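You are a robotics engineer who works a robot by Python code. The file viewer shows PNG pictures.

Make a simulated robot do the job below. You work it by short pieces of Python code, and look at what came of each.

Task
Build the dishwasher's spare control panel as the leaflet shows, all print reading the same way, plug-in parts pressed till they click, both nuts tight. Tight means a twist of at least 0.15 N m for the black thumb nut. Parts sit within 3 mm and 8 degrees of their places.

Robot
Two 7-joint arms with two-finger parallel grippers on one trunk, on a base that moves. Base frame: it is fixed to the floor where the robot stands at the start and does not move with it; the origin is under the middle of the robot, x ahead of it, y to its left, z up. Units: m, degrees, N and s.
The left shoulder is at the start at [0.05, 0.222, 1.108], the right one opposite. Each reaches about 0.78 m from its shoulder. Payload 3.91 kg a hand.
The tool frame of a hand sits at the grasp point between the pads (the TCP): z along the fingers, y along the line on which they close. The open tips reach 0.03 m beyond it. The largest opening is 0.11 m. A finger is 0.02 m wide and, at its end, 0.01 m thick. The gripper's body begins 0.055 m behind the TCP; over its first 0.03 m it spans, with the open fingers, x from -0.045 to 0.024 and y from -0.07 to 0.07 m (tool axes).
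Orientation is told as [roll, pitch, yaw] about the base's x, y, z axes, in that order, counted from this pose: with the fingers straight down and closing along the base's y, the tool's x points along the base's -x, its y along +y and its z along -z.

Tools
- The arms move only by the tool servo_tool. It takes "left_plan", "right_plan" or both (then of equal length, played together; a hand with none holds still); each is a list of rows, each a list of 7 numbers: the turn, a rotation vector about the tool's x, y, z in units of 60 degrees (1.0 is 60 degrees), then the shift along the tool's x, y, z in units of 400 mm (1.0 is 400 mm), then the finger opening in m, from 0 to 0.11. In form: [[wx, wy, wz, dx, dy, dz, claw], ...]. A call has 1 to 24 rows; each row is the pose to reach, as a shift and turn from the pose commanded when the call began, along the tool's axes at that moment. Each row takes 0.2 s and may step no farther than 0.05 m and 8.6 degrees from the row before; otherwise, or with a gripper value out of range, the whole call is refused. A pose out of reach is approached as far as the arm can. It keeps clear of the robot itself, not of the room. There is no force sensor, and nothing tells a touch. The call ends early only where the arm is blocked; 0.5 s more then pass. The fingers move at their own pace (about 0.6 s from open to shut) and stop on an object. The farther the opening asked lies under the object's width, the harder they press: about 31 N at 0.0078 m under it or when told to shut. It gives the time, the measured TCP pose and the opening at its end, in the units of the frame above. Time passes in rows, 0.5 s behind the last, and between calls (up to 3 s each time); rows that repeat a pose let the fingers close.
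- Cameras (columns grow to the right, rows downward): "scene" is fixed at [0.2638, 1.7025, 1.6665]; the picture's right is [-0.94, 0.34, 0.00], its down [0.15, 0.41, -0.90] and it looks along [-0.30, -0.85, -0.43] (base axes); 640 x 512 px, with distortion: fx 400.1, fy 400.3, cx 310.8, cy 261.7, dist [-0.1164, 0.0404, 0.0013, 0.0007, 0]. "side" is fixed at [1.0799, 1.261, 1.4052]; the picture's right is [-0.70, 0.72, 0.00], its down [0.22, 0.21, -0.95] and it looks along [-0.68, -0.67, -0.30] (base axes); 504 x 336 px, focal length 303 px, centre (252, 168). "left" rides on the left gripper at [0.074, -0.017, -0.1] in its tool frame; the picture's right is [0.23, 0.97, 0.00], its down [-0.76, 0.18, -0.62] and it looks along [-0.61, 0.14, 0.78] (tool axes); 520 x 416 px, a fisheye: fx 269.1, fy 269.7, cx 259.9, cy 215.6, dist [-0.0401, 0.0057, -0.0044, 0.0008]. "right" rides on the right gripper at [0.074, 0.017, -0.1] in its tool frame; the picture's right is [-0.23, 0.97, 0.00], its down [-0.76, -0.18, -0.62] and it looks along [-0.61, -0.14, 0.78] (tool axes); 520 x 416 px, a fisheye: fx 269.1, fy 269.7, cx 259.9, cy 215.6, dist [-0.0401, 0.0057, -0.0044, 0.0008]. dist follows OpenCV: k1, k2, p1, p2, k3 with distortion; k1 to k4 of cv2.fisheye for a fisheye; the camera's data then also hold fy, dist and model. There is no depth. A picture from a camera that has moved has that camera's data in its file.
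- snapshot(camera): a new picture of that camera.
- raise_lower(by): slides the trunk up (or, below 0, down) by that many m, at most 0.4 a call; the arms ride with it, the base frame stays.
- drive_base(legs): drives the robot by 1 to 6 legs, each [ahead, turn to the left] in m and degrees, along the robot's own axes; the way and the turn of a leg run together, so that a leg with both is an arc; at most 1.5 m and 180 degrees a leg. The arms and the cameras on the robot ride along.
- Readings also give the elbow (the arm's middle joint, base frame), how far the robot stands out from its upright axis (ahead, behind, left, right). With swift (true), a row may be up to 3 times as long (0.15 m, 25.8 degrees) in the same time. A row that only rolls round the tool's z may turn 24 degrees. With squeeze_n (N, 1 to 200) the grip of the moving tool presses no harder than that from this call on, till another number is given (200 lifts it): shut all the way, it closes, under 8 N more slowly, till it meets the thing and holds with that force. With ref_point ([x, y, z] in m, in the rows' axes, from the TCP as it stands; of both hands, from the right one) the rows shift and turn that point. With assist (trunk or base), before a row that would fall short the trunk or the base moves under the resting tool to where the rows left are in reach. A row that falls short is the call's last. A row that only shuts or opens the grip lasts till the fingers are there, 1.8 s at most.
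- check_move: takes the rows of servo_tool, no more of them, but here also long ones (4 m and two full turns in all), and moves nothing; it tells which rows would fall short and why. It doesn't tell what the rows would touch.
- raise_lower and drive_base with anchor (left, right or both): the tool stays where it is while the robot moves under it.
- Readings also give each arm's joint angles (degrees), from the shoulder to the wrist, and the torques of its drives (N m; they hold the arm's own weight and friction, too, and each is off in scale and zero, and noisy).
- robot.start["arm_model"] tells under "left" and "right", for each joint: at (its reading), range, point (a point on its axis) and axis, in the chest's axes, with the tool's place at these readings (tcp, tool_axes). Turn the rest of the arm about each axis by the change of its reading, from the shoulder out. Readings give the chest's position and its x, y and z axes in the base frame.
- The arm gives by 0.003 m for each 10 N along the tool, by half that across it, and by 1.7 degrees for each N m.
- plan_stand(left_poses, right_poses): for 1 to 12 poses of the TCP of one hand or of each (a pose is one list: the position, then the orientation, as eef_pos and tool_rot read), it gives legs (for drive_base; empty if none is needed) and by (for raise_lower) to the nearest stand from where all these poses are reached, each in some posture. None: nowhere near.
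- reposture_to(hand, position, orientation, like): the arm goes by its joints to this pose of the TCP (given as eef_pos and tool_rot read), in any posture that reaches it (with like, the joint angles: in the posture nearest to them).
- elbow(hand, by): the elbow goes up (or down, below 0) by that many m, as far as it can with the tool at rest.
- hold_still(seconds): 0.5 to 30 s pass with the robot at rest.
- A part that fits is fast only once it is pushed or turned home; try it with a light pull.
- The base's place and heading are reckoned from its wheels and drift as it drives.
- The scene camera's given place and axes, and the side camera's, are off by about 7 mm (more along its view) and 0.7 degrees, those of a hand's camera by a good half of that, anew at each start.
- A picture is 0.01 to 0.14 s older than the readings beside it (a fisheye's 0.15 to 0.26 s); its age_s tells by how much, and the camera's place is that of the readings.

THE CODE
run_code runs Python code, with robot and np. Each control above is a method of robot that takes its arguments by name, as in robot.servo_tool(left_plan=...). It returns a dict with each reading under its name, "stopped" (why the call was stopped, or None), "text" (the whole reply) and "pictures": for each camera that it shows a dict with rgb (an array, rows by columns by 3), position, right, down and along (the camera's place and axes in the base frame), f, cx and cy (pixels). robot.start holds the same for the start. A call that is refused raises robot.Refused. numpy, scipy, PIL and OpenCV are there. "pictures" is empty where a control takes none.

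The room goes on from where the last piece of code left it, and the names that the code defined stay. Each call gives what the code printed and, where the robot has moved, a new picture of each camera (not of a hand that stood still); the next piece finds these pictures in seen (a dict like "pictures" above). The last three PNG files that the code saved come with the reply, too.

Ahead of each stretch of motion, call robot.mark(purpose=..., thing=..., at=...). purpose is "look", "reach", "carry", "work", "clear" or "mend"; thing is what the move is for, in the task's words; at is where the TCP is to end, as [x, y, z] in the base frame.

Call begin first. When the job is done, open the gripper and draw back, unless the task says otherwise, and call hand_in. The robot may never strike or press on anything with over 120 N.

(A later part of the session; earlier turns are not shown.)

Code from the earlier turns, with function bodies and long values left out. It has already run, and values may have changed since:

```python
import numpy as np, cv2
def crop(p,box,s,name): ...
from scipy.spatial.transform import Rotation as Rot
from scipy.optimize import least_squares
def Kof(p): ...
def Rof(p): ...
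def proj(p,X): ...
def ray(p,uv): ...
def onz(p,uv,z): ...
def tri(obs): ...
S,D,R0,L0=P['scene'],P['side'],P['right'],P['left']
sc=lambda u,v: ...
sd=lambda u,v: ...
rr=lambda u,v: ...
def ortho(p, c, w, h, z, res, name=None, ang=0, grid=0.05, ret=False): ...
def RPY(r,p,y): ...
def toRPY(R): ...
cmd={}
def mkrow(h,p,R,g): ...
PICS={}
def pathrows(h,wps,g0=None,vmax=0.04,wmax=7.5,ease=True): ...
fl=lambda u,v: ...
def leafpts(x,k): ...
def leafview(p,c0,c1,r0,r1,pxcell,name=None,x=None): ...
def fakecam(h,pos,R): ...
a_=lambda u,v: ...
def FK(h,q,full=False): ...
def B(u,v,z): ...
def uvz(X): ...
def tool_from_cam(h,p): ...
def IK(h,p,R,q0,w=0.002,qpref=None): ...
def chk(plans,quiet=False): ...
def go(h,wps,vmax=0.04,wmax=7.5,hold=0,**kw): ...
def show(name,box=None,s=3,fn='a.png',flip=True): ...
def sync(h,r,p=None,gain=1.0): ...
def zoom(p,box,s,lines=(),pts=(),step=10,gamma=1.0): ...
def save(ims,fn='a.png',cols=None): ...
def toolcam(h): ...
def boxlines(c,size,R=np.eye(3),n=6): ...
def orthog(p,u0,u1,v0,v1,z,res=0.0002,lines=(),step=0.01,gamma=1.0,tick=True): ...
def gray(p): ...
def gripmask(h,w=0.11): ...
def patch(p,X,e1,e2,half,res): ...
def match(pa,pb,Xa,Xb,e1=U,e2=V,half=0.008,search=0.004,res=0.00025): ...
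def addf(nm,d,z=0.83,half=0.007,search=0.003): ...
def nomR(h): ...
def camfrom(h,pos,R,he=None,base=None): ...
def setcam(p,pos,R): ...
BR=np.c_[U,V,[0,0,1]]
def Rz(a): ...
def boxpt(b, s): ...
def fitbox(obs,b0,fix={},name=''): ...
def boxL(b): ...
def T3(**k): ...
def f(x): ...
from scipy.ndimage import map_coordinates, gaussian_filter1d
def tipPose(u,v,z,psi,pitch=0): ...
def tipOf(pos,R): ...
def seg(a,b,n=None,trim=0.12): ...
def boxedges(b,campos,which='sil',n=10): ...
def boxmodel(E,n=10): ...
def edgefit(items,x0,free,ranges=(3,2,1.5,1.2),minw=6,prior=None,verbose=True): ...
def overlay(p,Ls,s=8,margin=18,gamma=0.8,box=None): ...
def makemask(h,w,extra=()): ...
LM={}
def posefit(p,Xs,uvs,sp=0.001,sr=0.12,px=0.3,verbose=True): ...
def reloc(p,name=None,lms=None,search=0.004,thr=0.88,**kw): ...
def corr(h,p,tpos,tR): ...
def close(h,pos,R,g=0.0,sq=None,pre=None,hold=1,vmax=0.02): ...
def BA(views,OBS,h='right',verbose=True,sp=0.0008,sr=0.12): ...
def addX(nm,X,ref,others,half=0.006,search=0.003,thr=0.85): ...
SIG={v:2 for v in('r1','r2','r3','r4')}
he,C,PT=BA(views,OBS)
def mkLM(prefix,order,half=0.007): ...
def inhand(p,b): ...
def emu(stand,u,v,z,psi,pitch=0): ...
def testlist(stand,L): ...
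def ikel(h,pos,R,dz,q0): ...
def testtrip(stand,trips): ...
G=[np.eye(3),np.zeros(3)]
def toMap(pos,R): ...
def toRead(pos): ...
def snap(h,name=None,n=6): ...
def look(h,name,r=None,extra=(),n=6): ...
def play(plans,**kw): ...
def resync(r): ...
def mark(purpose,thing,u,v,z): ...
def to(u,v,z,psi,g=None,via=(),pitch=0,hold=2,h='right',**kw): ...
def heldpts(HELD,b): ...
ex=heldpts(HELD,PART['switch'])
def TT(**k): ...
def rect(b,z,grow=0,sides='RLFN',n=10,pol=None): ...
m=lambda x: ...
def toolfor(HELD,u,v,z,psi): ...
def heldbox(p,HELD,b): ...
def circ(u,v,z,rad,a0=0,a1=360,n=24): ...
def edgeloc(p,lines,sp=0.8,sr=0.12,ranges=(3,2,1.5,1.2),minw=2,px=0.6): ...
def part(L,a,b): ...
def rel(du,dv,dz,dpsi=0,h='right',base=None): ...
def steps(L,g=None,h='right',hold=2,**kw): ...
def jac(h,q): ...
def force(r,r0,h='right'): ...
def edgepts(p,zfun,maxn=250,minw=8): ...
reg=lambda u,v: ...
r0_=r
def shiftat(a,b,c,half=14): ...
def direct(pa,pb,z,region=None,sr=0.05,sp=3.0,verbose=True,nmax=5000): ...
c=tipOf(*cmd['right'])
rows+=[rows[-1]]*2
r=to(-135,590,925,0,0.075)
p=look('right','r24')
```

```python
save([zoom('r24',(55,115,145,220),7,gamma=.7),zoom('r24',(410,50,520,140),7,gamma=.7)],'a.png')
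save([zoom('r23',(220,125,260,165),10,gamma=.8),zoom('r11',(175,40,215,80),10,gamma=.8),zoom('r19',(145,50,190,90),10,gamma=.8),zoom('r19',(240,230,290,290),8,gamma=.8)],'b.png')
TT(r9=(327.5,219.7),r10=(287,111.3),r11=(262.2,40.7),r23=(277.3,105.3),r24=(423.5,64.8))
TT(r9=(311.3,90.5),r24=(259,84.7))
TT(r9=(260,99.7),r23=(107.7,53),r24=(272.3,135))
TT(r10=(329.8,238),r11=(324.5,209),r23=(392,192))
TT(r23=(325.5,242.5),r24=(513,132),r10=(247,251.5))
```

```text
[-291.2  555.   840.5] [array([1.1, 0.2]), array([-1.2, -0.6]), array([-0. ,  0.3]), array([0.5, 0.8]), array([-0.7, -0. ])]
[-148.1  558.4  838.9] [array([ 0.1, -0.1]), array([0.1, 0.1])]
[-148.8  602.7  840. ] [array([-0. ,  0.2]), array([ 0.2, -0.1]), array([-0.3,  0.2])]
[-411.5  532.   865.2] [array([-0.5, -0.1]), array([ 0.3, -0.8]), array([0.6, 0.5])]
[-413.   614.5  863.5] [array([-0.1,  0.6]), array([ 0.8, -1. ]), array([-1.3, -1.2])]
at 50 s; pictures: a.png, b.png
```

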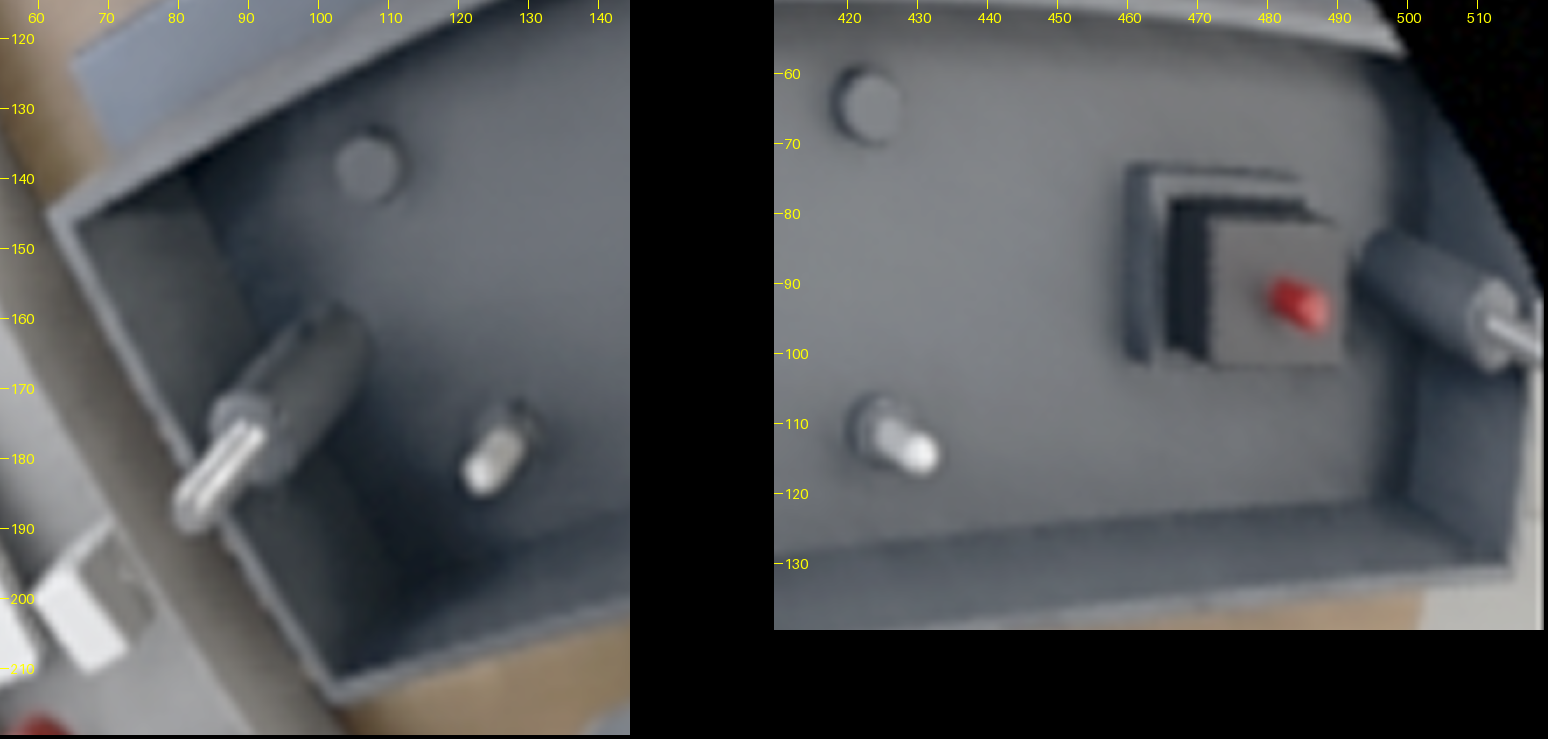

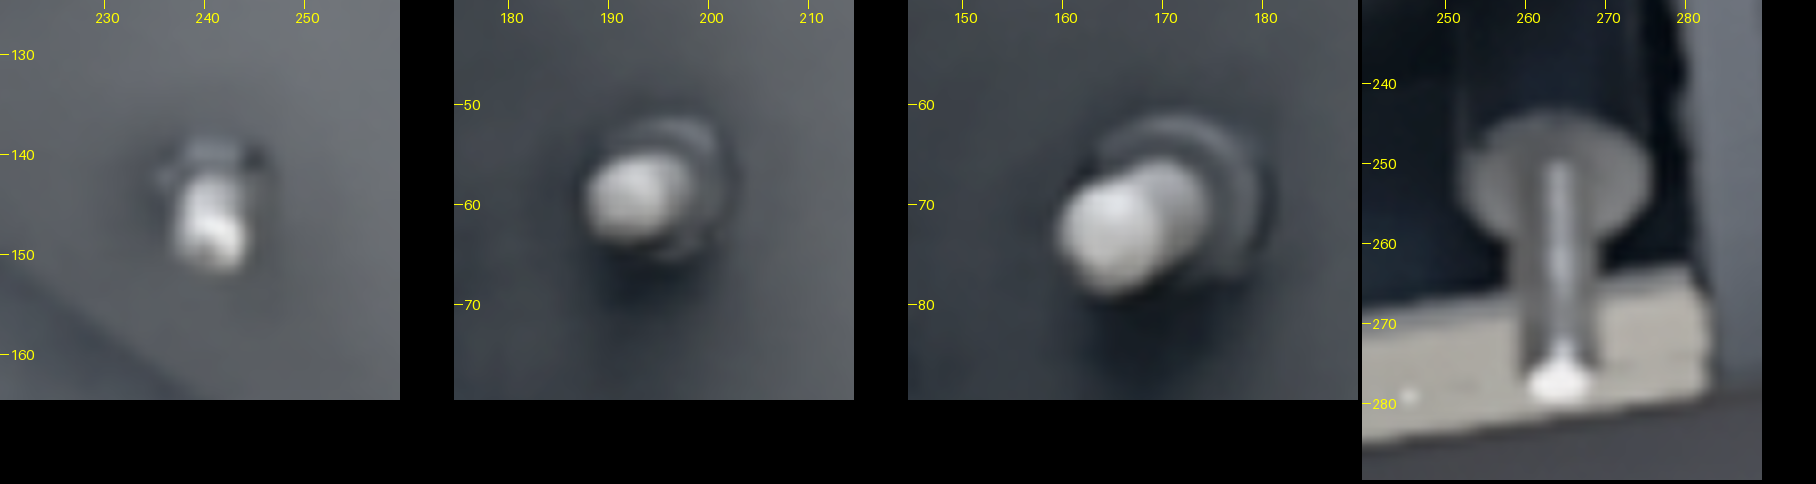

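```python
def mvfit(views,model,x0,free,prior={},sp=0.8,sr=0.1,px=0.6,ranges=(3,2,1.5,1.2,1.2),minw=2,apply=True):
    x0=np.array(x0,float); n=len(x0); xs=[x0]; items=[]; pr=dict(prior); fr=list(free)
    for i,v in enumerate(views):
        p=PICS[v]; pos,R=p.get('read',p['tool']); q=dict(p); c=camfrom(p['hand'],pos,R)
        for k in('position','right','down','along'): q[k]=c[k]
        cur=p['pose']; xs.append(np.r_[(cur[0]-pos)*1e3,np.degrees(Rot.from_matrix(cur[1]@R.T).as_rotvec())])
        def m(x,i=i,pos=pos,v=v):
            d=x[n+6*i:n+6*i+6]; Q=Rot.from_rotvec(np.radians(d[3:])).as_matrix(); out=[]
            for L in model(x[:n],v):
                po=L[1] if isinstance(L,tuple) else None; A=L[0] if isinstance(L,tuple) else L
                A=(A-pos-d[:3]/1e3)@Q+pos; out.append(A if po is None else (A,po))
            return out
        items.append((q,m))
        for k in range(6): pr[n+6*i+k]=(0,(sp if k<3 else sr)*SIG.get(v,1)*0.3/px); fr.append(n+6*i+k)
    x=edgefit(items,np.concatenate(xs),fr,ranges=ranges,minw=minw,prior=pr,verbose=False)
    print('x',x[:n].round(2))
    for i,v in enumerate(views):
        d=x[n+6*i:n+6*i+6]; print('  ',v,d.round(2)); p=PICS[v]; pos,R=p.get('read',p['tool'])
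        if apply: setcam(p,pos+d[:3]/1e3,Rot.from_rotvec(np.radians(d[3:])).as_matrix()@R)
    return x[:n]
def Hpt(H,pts):
    pts=np.atleast_2d(np.array(pts,float)); return ((pts@Rz(H[2]).T+[H[0],H[1],0])/1e3)@BR.T
def Hline(H,a,b,n=30): a=np.array(a,float);b=np.array(b,float); return Hpt(H,a+np.linspace(0,1,n)[:,None]*(b-a))
def Hcirc(H,x,y,z,rad,n=16,a0=0,a1=360):
    a=np.radians(np.linspace(a0,a1,n,endpoint=a1-a0<360)); return Hpt(H,np.c_[x+rad*np.cos(a),y+rad*np.sin(a),np.full(n,z)])
def hmodel(H,v=None):
    L,W,t,zr=H[3]/2,H[4]/2,H[5],H[6]; out=[]
    out+=[Hline(H,(-L+5,W,zr),(L-5,W,zr),50),Hline(H,(-L+8,-W+t,zr),(L-8,-W+t,zr),50)]
    out+=[Hline(H,(-L,-W+4,zr),(-L,-10,zr),8),Hline(H,(-L,18,zr),(-L,W-4,zr),6),Hline(H,(L,-W+4,zr),(L,-8,zr),8),Hline(H,(L,22,zr),(L,W-4,zr),6)]
    for dx,sy in((-1,-1),(0,-1),(0,1),(1,-1)): out.append(Hcirc(H,H[8]+dx*H[9],sy*H[10],H[7],H[11]))
    out+=[Hline(H,(-H[13]+3,H[14],H[12]),(H[13]-3,H[14],H[12]),16)]+[Hline(H,(s*H[13],H[14]+1,H[12]),(s*H[13],H[14]+4.5,H[12]),4) for s in(-1,1)]
    return out
H=np.array([-189.5,579.5,1.6,446,84,2.5,865,840,41,143,22.2,4.5,834,60,-55.5])
hv=['r9','r10','r11','r12','r23','r24']
for v in hv: setcam(PICS[v],*PICS[v]['read'])
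def ov(v,Ls,box,s,gamma=.75,step=20):
    p=PICS[v]; out=[]
    for L in Ls:
        L=L[0] if isinstance(L,tuple) else L; d=(L-p['position'])@p['along']/np.linalg.norm(L-p['position'],axis=1)
        if (d>0.3).sum()>1: out.append(proj(p,L[d>0.3]))
    return zoom(p,box,s,out,gamma=gamma,step=step)
H=mvfit(hv,hmodel,H,range(15),ranges=(4,3,2,1.5,1.2,1.2))
def pins(H,h=10): return [Hcirc(H,H[8]+s*H[9],H[10],H[7]+z_,2.5) for s in(-1,1) for z_ in(0,h)]
save([ov('r24',hmodel(H)+pins(H),(40,15,520,225),3.3)],'a.png')
save([ov('r23',hmodel(H)+pins(H),(60,0,420,250),2.4),ov('r11',hmodel(H)+pins(H),(130,0,350,250),2.4)],'b.png')
```

```text
x [-191.54  579.51    1.52  441.08   80.21    1.51  866.61  845.36   43.17  142.89   22.02    4.26  838.07   60.12  -54.75]
   r9 [-0.7  -1.15 -2.5   1.51 -0.01  0.19]
   r10 [ 0.48  0.48 -3.74  0.03  0.02 -0.13]
   r11 [-0.36 -0.17 -3.91 -0.01 -0.    0.01]
   r12 [ 0.07 -0.38  2.33  0.01 -0.02  0.01]
   r23 [ 0.04  0.49  3.96 -0.01 -0.01 -0.02]
   r24 [ 0.23  0.21  3.06 -0.15 -0.15  0.01]
at 50 s; pictures: a.png, b.png
```

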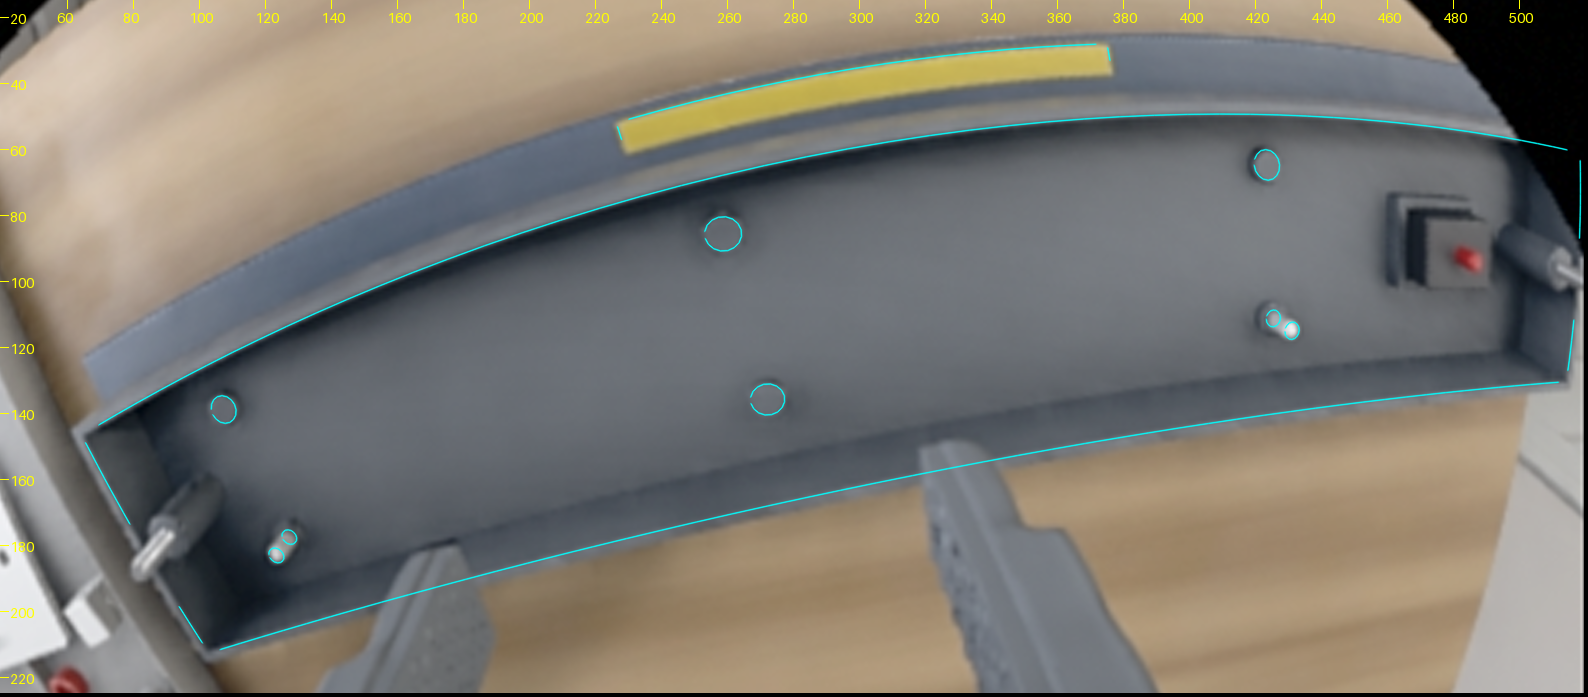

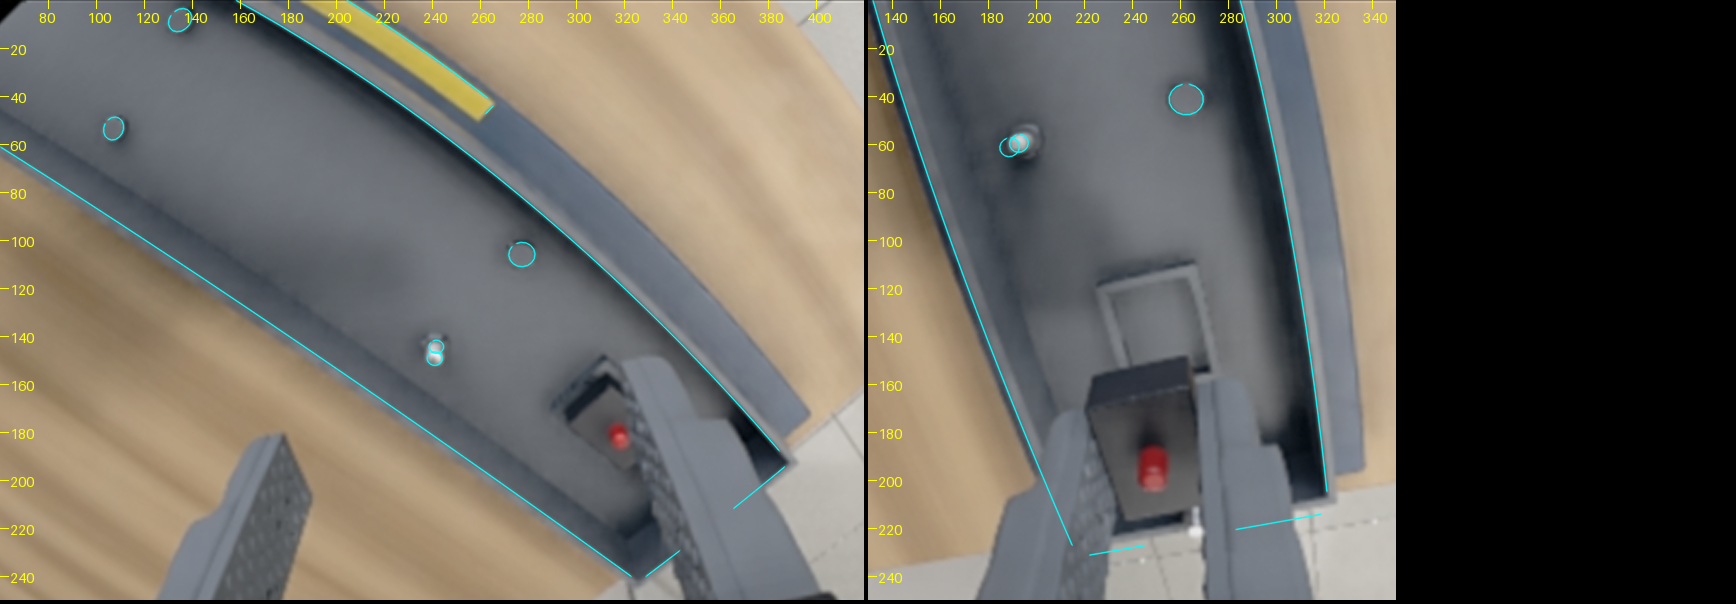

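```python
def edgefit(items,x0,free,ranges=(3,2,1.5,1.2),minw=6,prior=None,verbose=True):
    x=np.array(x0,float); free=list(free)
    def P_(x): return [[proj(p,L[0] if isinstance(L,tuple) else L) for L in m(x)] for p,m in items]
    for rg in ranges:
        meas=[]
        for (p,m),Ls in zip(items,P_(x)):
            img=p['rgb'].astype(np.float32); pol=[L[1] if isinstance(L,tuple) else None for L in m(x)]
            for L,po in zip(Ls,pol):
                t=np.gradient(L,axis=0); t/=np.maximum(np.linalg.norm(t,axis=1),1e-9)[:,None]; nn=np.c_[-t[:,1],t[:,0]]
                s_=np.arange(-rg-1,rg+1.01,0.2); Q=L[:,None]+nn[:,None]*s_[None,:,None]
                pr=np.stack([map_coordinates(img[...,c],[Q[...,1],Q[...,0]],order=1,mode='nearest') for c in range(3)],-1)
                g=gaussian_filter1d(pr,2.5,axis=1,order=1,mode='nearest')/0.2
                g=np.linalg.norm(g,axis=2)/np.sqrt(3) if po is None else np.maximum(g@(np.ones(3)/3*po if np.isscalar(po) else np.array(po,float)),0)
                gi=g[:,5:-5]; k=gi.argmax(1); ok=(k>0)&(k<gi.shape[1]-1); k+=5; ii=np.arange(len(L))
                a,b,c=g[ii,k-1],g[ii,k],g[ii,k+1]; off=s_[k]+0.2*0.5*(a-c)/np.minimum(a-2*b+c,-1e-6)
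                w=ok*(b>minw)*np.minimum(b/10,1)*(L[:,0]>4)*(L[:,0]<515)*(L[:,1]>4)*(L[:,1]<400)
                if 'mask' in p: w=w*(p['mask'][np.clip(L[:,1].round().astype(int),0,415),np.clip(L[:,0].round().astype(int),0,519)]>0)
                meas.append((L+nn*np.where(ok,off,0)[:,None],nn,w))
        Qm=np.vstack([m[0] for m in meas]);N=np.vstack([m[1] for m in meas]);Wt=np.concatenate([m[2] for m in meas])
        def f(y):
            xx=x.copy(); xx[free]=y; L=np.vstack([l for Ls in P_(xx) for l in Ls])
            r_=((L-Qm)*N).sum(1)*Wt; r_=r_/(1+(r_/0.35)**2)**.3
            return np.r_[r_,[(xx[k]-v)/sg*0.3 for k,(v,sg) in (prior or {}).items()],(y-np.array(x0,float)[free])*0.01]
        s=least_squares(f,x[free],max_nfev=12); x[free]=s.x
    if verbose: print('fit',x.round(2),'n',int((Wt>0).sum()),'/',len(Wt),'rms',np.sqrt((s.fun[:len(Wt)][Wt>0]**2).mean()).round(2))
    return x
for v in hv+['r19']: setcam(PICS[v],*PICS[v]['read'])
Hb=np.array([-189.5,579.5,1.5,446,84,2.5,865,840,41.3,143,22.2,4.5,834,60,-55.5])
HO=[]
for v in hv+['r19']:
    for dx,sy in((-1,-1),(0,-1),(0,1),(1,-1)):
        c=uvz(Hpt(Hb,(Hb[8]+dx*Hb[9],sy*Hb[10],840))[0])*1e3; q=proj(PICS[v],B(*(c/1e3)))[0]
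        if 10<q[0]<510 and 10<q[1]<280 and PICS[v]['mask'][int(q[1]),int(q[0])]:
            x=edgefit([(PICS[v],lambda x:[(circ(x[0],x[1],840,x[2]),-1)])],[c[0],c[1],4.5],range(2),minw=1,verbose=False,ranges=(4,3,2,1.5))
            x=edgefit([(PICS[v],lambda x:[(circ(x[0],x[1],840,x[2]),-1)])],x,range(3),minw=1,verbose=False,ranges=(1.5,1.2))
            HO.append((v,('boss',dx,sy),proj(PICS[v],B(x[0]/1e3,x[1]/1e3,.84))[0])); print(v,dx,sy,x.round(2),HO[-1][2].round(1))
ims=[zoom('r24',(215,40,245,70),9,gamma=.8),zoom('r24',(362,15,392,45),9,gamma=.8),zoom('r23',(245,30,275,60),9),zoom('r23',(375,177,405,207),9,gamma=.8),zoom('r23',(310,225,340,255),9,gamma=.8),
 zoom('r10',(298,42,328,72),9),zoom('r10',(313,222,343,252),9,gamma=.8),zoom('r10',(233,236,263,266),9,gamma=.8),zoom('r11',(308,194,338,224),9,gamma=.8),zoom('r12',(322,238,352,268),9,gamma=.8),zoom('r9',(337,168,367,198),9),zoom('r9',(327,52,357,82),9)]
save(ims,'a.png',cols=6)
```

```text
r9 -1 -1 [-291.96  556.06    3.76] [327.6 220.3]
r9 0 -1 [-148.01  558.43    4.31] [311.5  90.6]
r9 0 1 [-148.48  602.83    4.35] [259.8  99.6]
r10 -1 -1 [-292.11  553.89    4.14] [287.3 111.5]
r11 -1 -1 [-291.04  554.79    4.44] [262.5  40.8]
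r12 -1 -1 [-291.38  555.02    4.51] [263.9  40.9]
r23 -1 -1 [-290.57  555.48    4.18] [276.8 105.9]
r23 0 1 [-147.72  603.5     4.58] [106.6  53.1]
r24 -1 -1 [-292.47  555.11    4.2 ] [423.6  64.8]
r24 0 -1 [-147.64  558.44    4.43] [258.6  85.2]
r24 0 1 [-148.8   603.1     4.44] [272.1 135.6]
r24 1 -1 [ -2.72 562.16   4.57] [106.8 138.6]
r19 -1 -1 [-290.06  555.67    4.56] [258.8  44.8]
at 50 s; pictures: a.png
```

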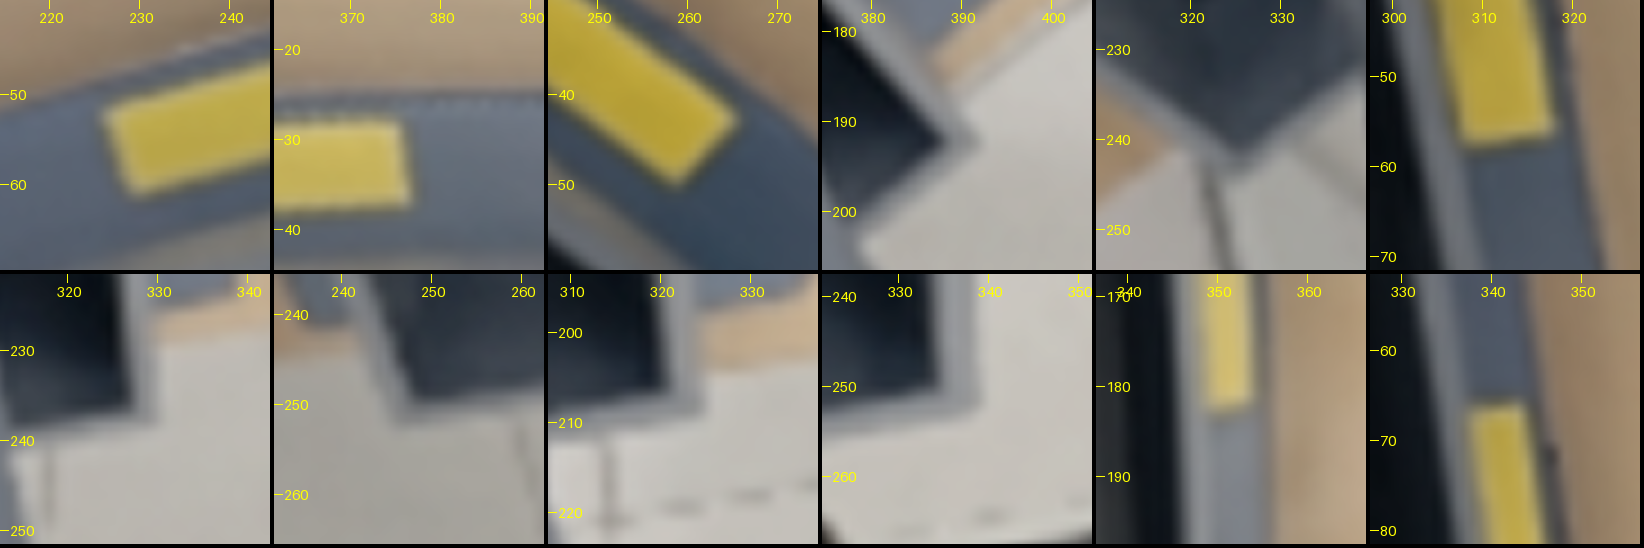

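```python
HO+=[('r23',('rim',-1,-1),(388.3,192.3)),('r23',('rim',-1,1),(325.5,242.5)),('r10',('rim',-1,-1),(327.4,236.4)),('r10',('rim',-1,1),(248.2,250)),('r11',('rim',-1,-1),(321.3,206.7)),('r12',('rim',-1,-1),(335,250.5)),
('r24',('rim',1,-1),(65,146)),('r24',('rim',1,1),(102.3,211.5)),('r24',('rim',-1,1),(514,130)),
('r24',('yel',1,0),(226,52)),('r24',('yel',1,1),(228.7,61.3)),('r24',('yel',-1,0),(375.7,27.8)),('r24',('yel',-1,1),(377,37.3)),('r23',('yel',-1,0),(265.6,42.7)),('r23',('yel',-1,1),(258.6,50)),('r10',('yel',-1,0),(318.2,56.3)),('r9',('yel',-1,0),(354,182)),('r9',('yel',1,0),(343.5,65.8)),
('r24',('pin',-1,0),(430.5,114.2)),('r24',('pin',1,0),(123.3,182)),('r23',('pin',-1,0),(240.7,148.5)),('r11',('pin',-1,0),(191.8,59.3)),('r19',('pin',-1,0),(164.8,73)),('r10',('pin',-1,0),(232.2,126.8)),
('r24',('col',1,0),(90,177)),('r24',('stud',1,0),(82,187.3)),('r24',('col',-1,0),(512,96)),('r19',('col',-1,0),(263.7,251.8)),('r19',('stud',-1,0),(264.3,276.5)),('r11',('stud',-1,0),(266.3,220.5))]
# 0 hu 1 hv 2 psi 3 Li 4 Wi 5 zcol 6 zrim 7 zboss 8 bx 9 bdx 10 by 11 zpin 12 zfix 13 yl 14 yy0 15 yy1 16 studx 17 zstud
def hpoint(H,k):
    t,a,b=k
    return Hpt(H,{'boss':(H[8]+a*H[9],b*H[10],H[7]),'rim':(a*H[3]/2,b*H[4]/2,H[6]),'yel':(a*H[13],H[14+int(b==1)],H[12]),'pin':(H[8]+a*H[9],H[10],H[11]),'col':(a*H[16],0,H[5]),'stud':(a*H[16],0,H[17])}[t])[0]
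hv=['r9','r10','r11','r12','r19','r23','r24']
def hfit(H,hv,HO,sp=0.8,sr=0.1):
    n=len(H)
    def f(x):
        cs={v:camfrom('right',PICS[v]['read'][0]+x[n+6*i:n+3+6*i]/1e3,Rot.from_rotvec(np.radians(x[n+3+6*i:n+6+6*i])).as_matrix()@PICS[v]['read'][1]) for i,v in enumerate(hv)}
        d=x[n:].reshape(-1,6)
        return np.r_[np.ravel([(proj(cs[v],hpoint(x,k))[0]-uv)/0.4 for v,k,uv in HO]),(d[:,:3]/sp).ravel(),(d[:,3:]/sr).ravel()]
    s=least_squares(f,np.r_[H,np.zeros(6*len(hv))]); x=s.x
    print(x[:n].round(2)); print('sd',np.sqrt(np.diag(np.linalg.inv(s.jac.T@s.jac)))[:n].round(2))
    for i,v in enumerate(hv):
        d=x[n+6*i:n+6+6*i]; print(v,d.round(2)); setcam(PICS[v],PICS[v]['read'][0]+d[:3]/1e3,Rot.from_rotvec(np.radians(d[3:])).as_matrix()@PICS[v]['read'][1])
    e=s.fun[:2*len(HO)].reshape(-1,2)*.4; print([(v,k,e_.round(1)) for (v,k,_),e_ in zip(HO,e) if abs(e_).max()>.6])
    return x[:n]
H=hfit(np.array([-190,579.5,1.5,441,80,865,865,840,42,144,22.2,850,834,60,-55,-48,209,885.]),hv,HO)
```

```text
[-191.2   579.34    1.44  436.29   77.56  865.32  865.76  842.85   43.    143.     21.9   851.78  836.96   60.11  -54.58  -46.54  207.4   883.19]
sd [0.37 0.35 0.06 2.29 0.53 1.   1.03 0.88 0.25 0.59 0.12 0.87 1.06 0.29 0.28 0.29 1.07 0.92]
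r9 [-0.32  0.57  0.6   0.05  0.01  0.12]
r10 [ 0.6  -0.92  0.19 -0.01 -0.01 -0.05]
r11 [ 0.09 -0.33 -0.74 -0.    0.01 -0.04]
r12 [-0.31 -0.6  -0.83 -0.01  0.   -0.03]
r19 [-0.52  0.87  0.03  0.01 -0.01  0.  ]
r23 [ 0.12  0.49  0.32 -0.04  0.03 -0.03]
r24 [ 0.34 -0.07  0.42 -0.05  0.    0.02]
[('r24', ('rim', 1, -1), array([-0.6, -0.2])), ('r24', ('col', 1, 0), array([ 0.6, -0.2]))]
at 50 s; pictures: none, as the robot has not moved
```

```python
r=robot.drive_base(legs=[[0,-33]]); resync(r)
p=look('right','r25',r)
print(list(LM)); reloc(p,None,search=0.008,sp=0.005,sr=[0.12,0.12,0.6])
show('r25',(0,0,520,300),3)
```

```text
t 51.8 stopped None base [0.1427, -0.0543, -0.9] [0.0022 0.1527 0.    ] chest [0.1435, -0.0547, 1.1108] [[0.9999, -0.0159, 0.0], [0.0159, 0.9999, 0.0001], [0.0, -0.0001, 1.0]]
r25 read tip [117.33 596.88 924.97] [  0.09  -0.04 -31.91] cmd tip [117.14 596.76 924.48] w 0.0747
['bd_c1', 'bd_c2', 'bd_hR', 'bd_s1', 'bd_s2', 'bd_s3', 'bd_s4', 'pl_b1', 'pl_b2', 'pl_b4', 'pl_c2', 'pl_holeR', 'pl_sq1', 'pl_sq2', 'pl_sq4', 'pl_w1', 'pl_w2', 'pl_w3', 'pl_w4', 'pl_c3', 'relA', 'win0', 'win1']
pose n 3 d [-1.14 -3.19  0.86  0.01 -0.   -0.35] sd [1.55 2.75 2.05 0.12 0.12 0.28] med/max px 0.28 0.29 tip [120.72 596.9  925.83] [  0.1   -0.03 -52.25]
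at 52 s; pictures: scene, right, left, side, a.png
```

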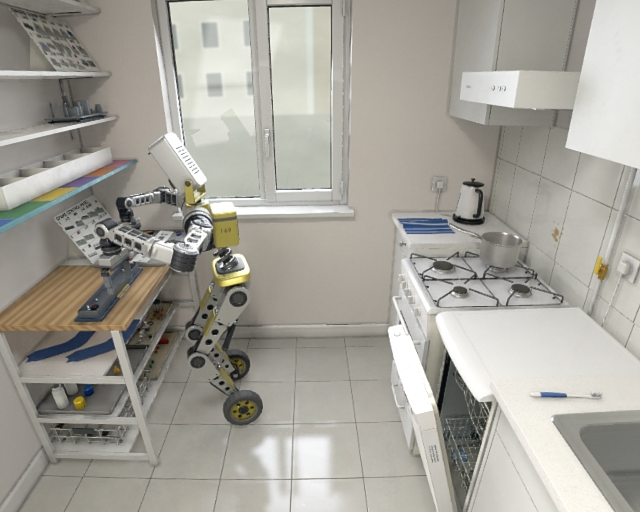

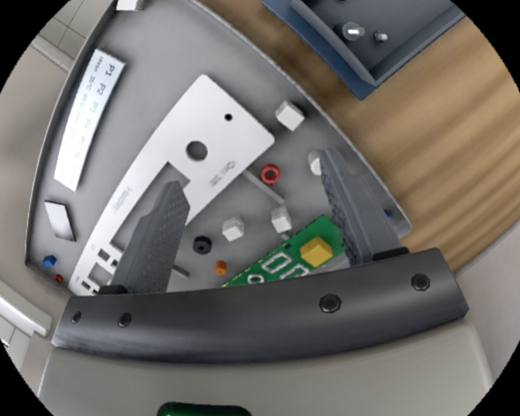

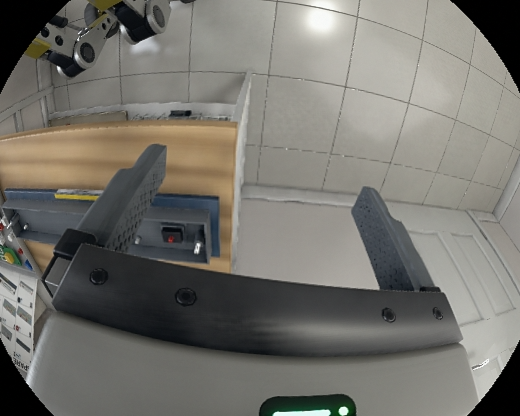

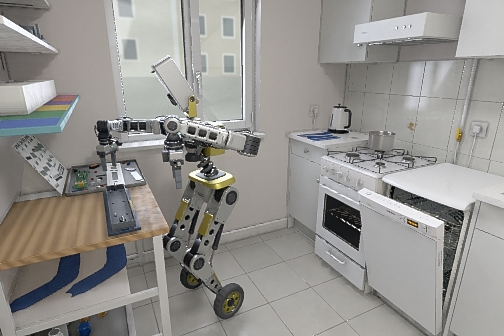

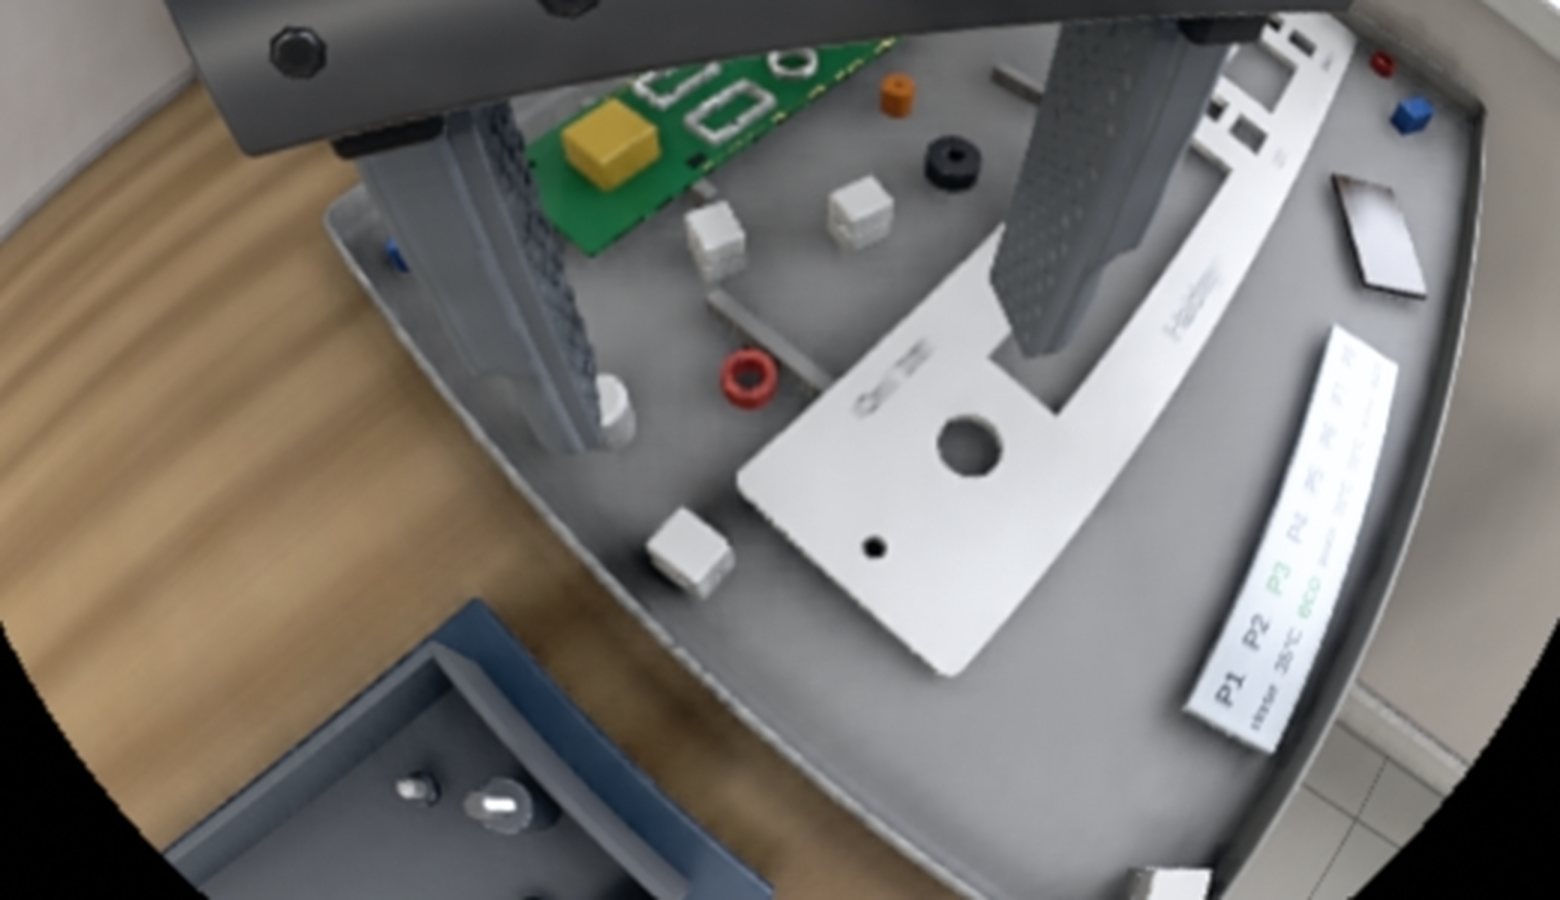

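```python
Lk={n:PT[n] for n in PT if n[0]=='L'}
kk=[tuple(map(float,n[1:].split('_'))) for n in Lk]; XX=np.array(list(Lk.values()))
Aq=np.c_[np.ones(len(kk)),kk]; co=np.linalg.lstsq(Aq,XX,rcond=None)[0]; print('leaflet',uvz(co[0]),uvz(co[0]+5*co[1]),uvz(co[0]+3*co[2]))
known=[(B(.165,.752,.856),sc(564,470),sd(404,366)),(B(-.427,.412,.826),sc(628,822),sd(843,585)),(Hpt(H,(-231,-57,837))[0],sc(508,800),sd(703,592)),(Hpt(H,(-231,57,837))[0],sc(375,800),sd(540,625)),(B(.075,.425,.848),sc(825,518),sd(730,360))]
def fixcam(c,idx):
    def mk(x):
        q=dict(c); M=Rof(c)@Rot.from_rotvec(x[3:]).as_matrix().T; q['right'],q['down'],q['along']=M; q['position']=c['position']+x[:3]; return q
    s=least_squares(lambda x:np.r_[(proj(mk(x),[k[0] for k in known])-[k[idx] for k in known]).ravel(),x[:3]/.008,x[3:]/np.radians(.8)],np.zeros(6),x_scale=.01)
    print(s.x[:3]*1e3,np.degrees(s.x[3:]),s.fun[:10].round(1)); return mk(s.x)
S2,D2=fixcam(S,1),fixcam(D,2)
X,e=tri([(S2,(137,160)),(D2,(78,96))]); print('shelf top far',uvz(X),e)
ss=robot.snapshot(camera='side')['pictures']['side']; s2=robot.snapshot(camera='scene')['pictures']['scene']
save([zoom(ss,(0,70,140,200),6),zoom(s2,(0,140,160,270),5.2)],'a.png')
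```

```text
leaflet [0.1152 0.9679 1.0546] [0.5092 0.9683 1.0571] [0.1147 0.8295 0.8353]
[-0.8636 -2.4298  6.338 ] [-0.8956 -0.2172  0.6052] [-0.9  1.   0.9 -0.8 -0.2 -0.1 -0.8 -0.2  0.9 -0. ]
[-1.4476 -1.3952  5.5988] [0.2785 0.5463 0.174 ] [-1.3  1.  -0.2 -0.9 -0.2 -0.2  0.  -0.3  1.8  0.3]
shelf top far [0.6013 0.7219 1.2684] [array([-0.2, -0.4]), array([0.2, 0.4])]
at 52 s; pictures: a.png
```

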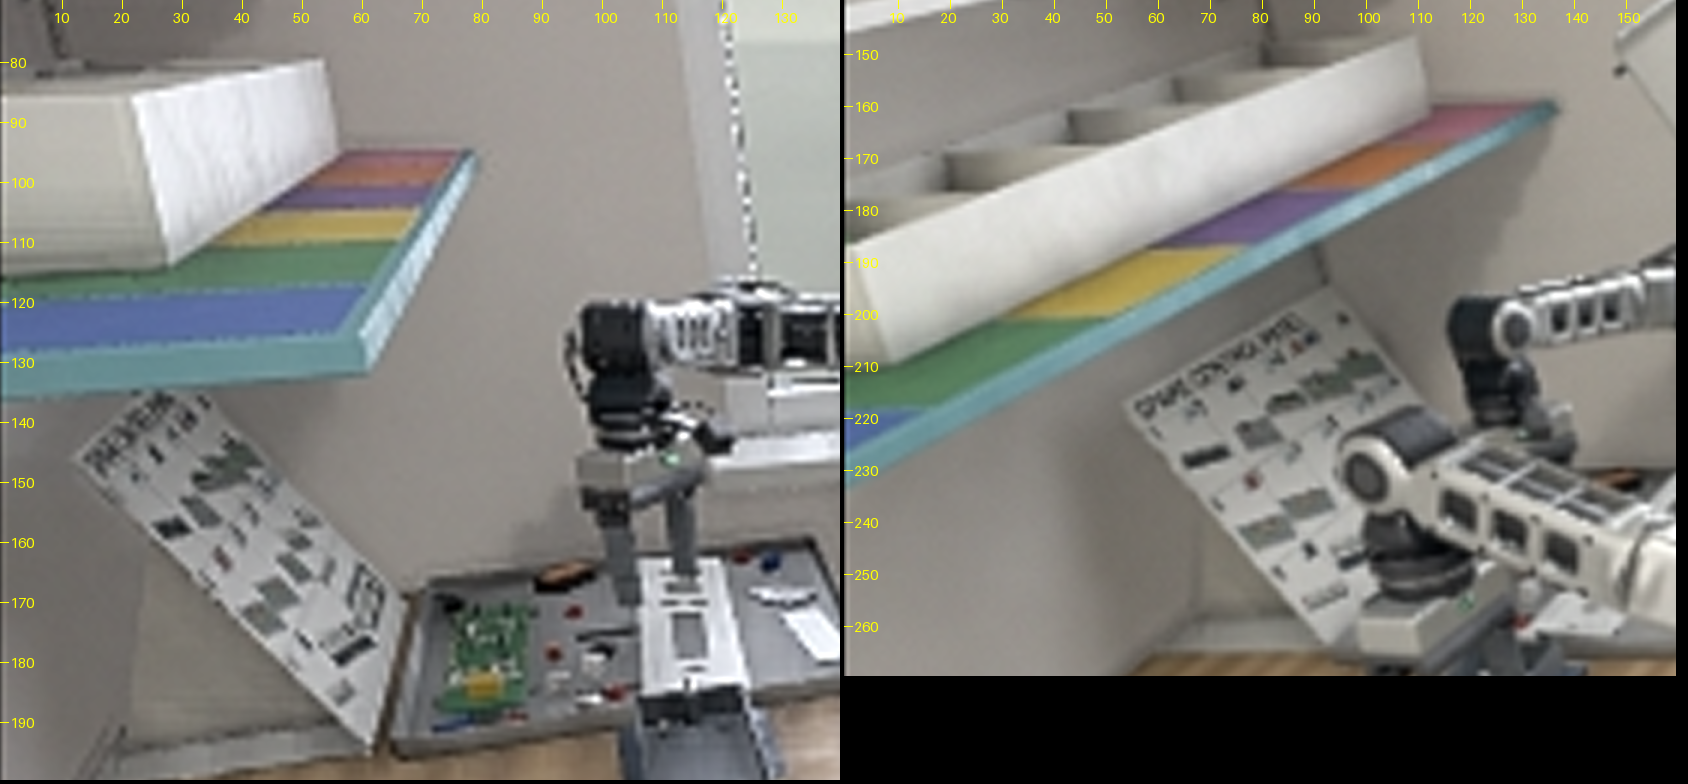

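```python
mark('reach','board',356,747,842)
r=to(240,750,910,-5,0.08); p=look('right','r26')
r=to(356,748,880,1,0.08); p=look('right','r27')
save([zoom('r26',(40,20,440,220),3.5,step=20),zoom('r27',(80,20,520,220),3.5,step=20)],'a.png',cols=1)
```

```text
right t 53.5 err uvz [-0.1  1.9 -2.6] w 0.0797 q [82.7, 61.8, -76.1, 77.8, 84.9, -96.8, 39.2] tq [12.66, 1.45, 5.1, 0.24, -0.1, 0.09, 0.06]
r26 read tip [240.78 751.16 907.86] [-0.25  0.13 -4.95] cmd tip [240. 750. 910.] w 0.0797
right t 54.8 err uvz [1.1 1.5 4.2] w 0.0797 q [79.3, 71.7, -77.0, 69.8, 86.0, -91.7, 15.7] tq [10.7, 1.77, 4.87, 0.01, -0.13, -0.05, 0.03]
r27 read tip [357.5  748.68 883.5 ] [0.04 0.19 0.97] cmd tip [356. 748. 880.] w 0.0797
at 55 s; pictures: scene, right, side, a.png
```

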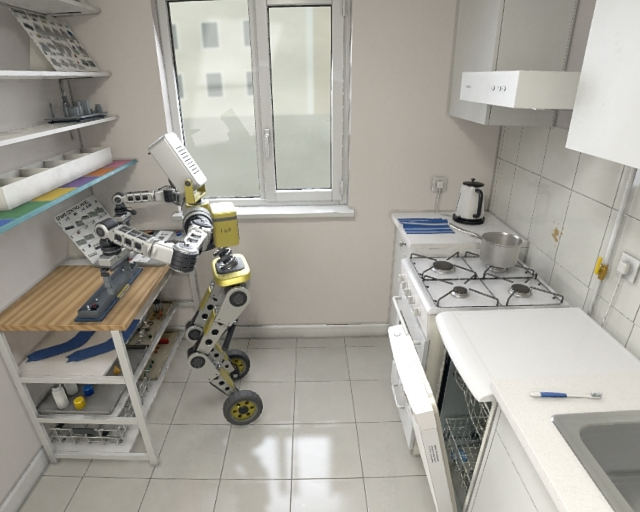

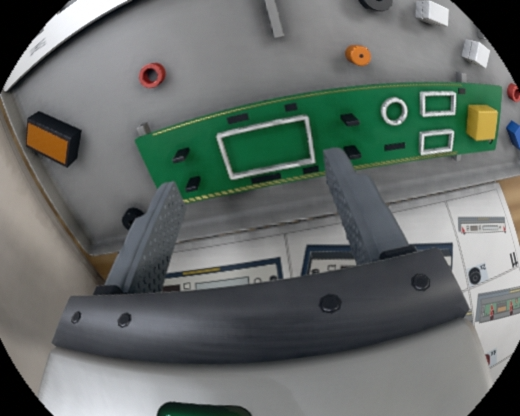

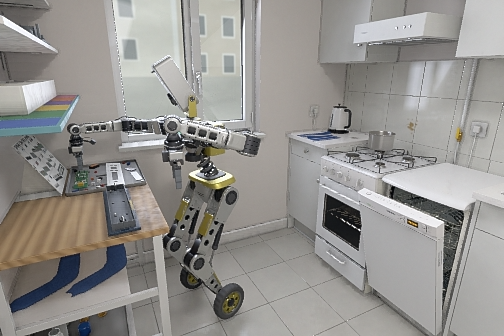

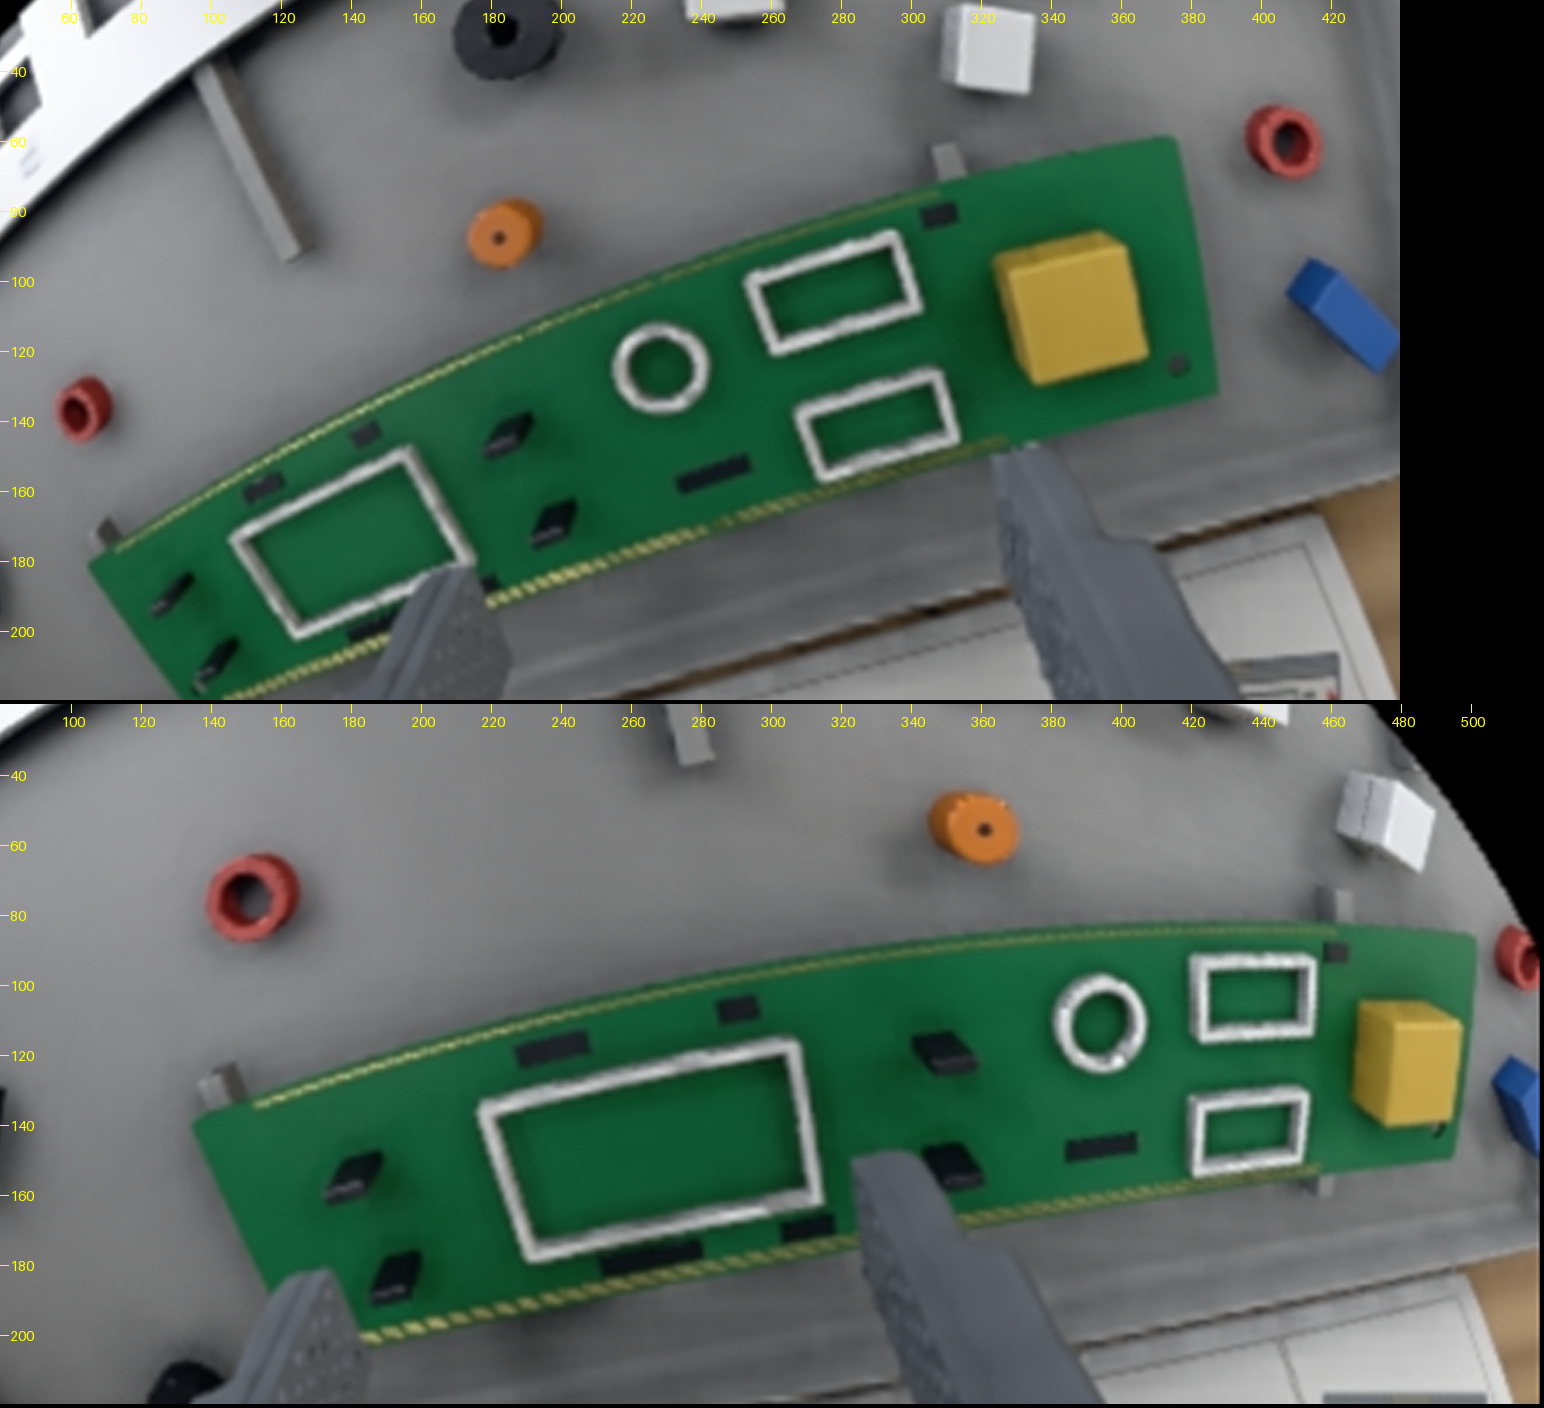

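```python
def applyG(dx,dy,dyaw,names,about):
    """turn the reading frame by dyaw about 'about' and shift it (mm); update pictures and aims"""
    Q=Rz(dyaw); t=about-Q@about+np.array([dx,dy,0])/1e3
    G[0]=Q@G[0]; G[1]=Q@G[1]+t
    T=lambda a:(Q@a[0]+t,Q@a[1])
    for n in names:
        for k in('read','tool','cmd'): PICS[n][k]=T(PICS[n][k])
    for h in cmd: cmd[h]=list(T(cmd[h]))
def regroup(names):
    P0=np.array([PICS[n]['read'][0] for n in names]);P1=np.array([PICS[n]['pose'][0] for n in names])
    yaw=np.mean([np.degrees(Rot.from_matrix(PICS[n]['pose'][1]@PICS[n]['read'][1].T).as_rotvec()[2]) for n in names]); d=(P1-P0).mean(0)*1e3
    print('regroup',d,yaw); return d[0],d[1],yaw,P0.mean(0)
SA=['r25','r26','r27']
for n in('r26','r27'): reloc(PICS[n],None,search=0.008,sp=0.005,sr=[0.12,0.12,0.6])
PICS['r8']['mask']=makemask('right',.0211,ex); reloc(PICS['r8'],None)
save([orthog(n,0.12,0.46,0.70,0.80,0.8355,0.00022,step=.01) for n in('r26','r27')],'a.png',cols=1)
```

```text
pose n 5 d [-4.13 -2.53  0.14  0.09 -0.02 -0.52] sd [0.37 0.38 0.35 0.11 0.12 0.09] med/max px 0.56 2.09 tip [244.52 748.13 908.  ] [ -0.16   0.15 -25.47]
pose n 4 d [-3.8  -4.07 -1.09 -0.05 -0.   -0.51] sd [0.25 0.27 0.49 0.11 0.12 0.1 ] med/max px 0.58 1.04 tip [362.64 746.52 882.41] [ -0.01   0.17 -19.55]
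pose n 2 d [ 0.2   1.04  0.14  0.03 -0.    0.13] sd [0.58 0.55 0.76 0.11 0.11 0.11] med/max px 0.51 0.89 tip [ 89.8  480.19 941.82] [-0.2   0.06 40.05]
at 55 s; pictures: a.png
```

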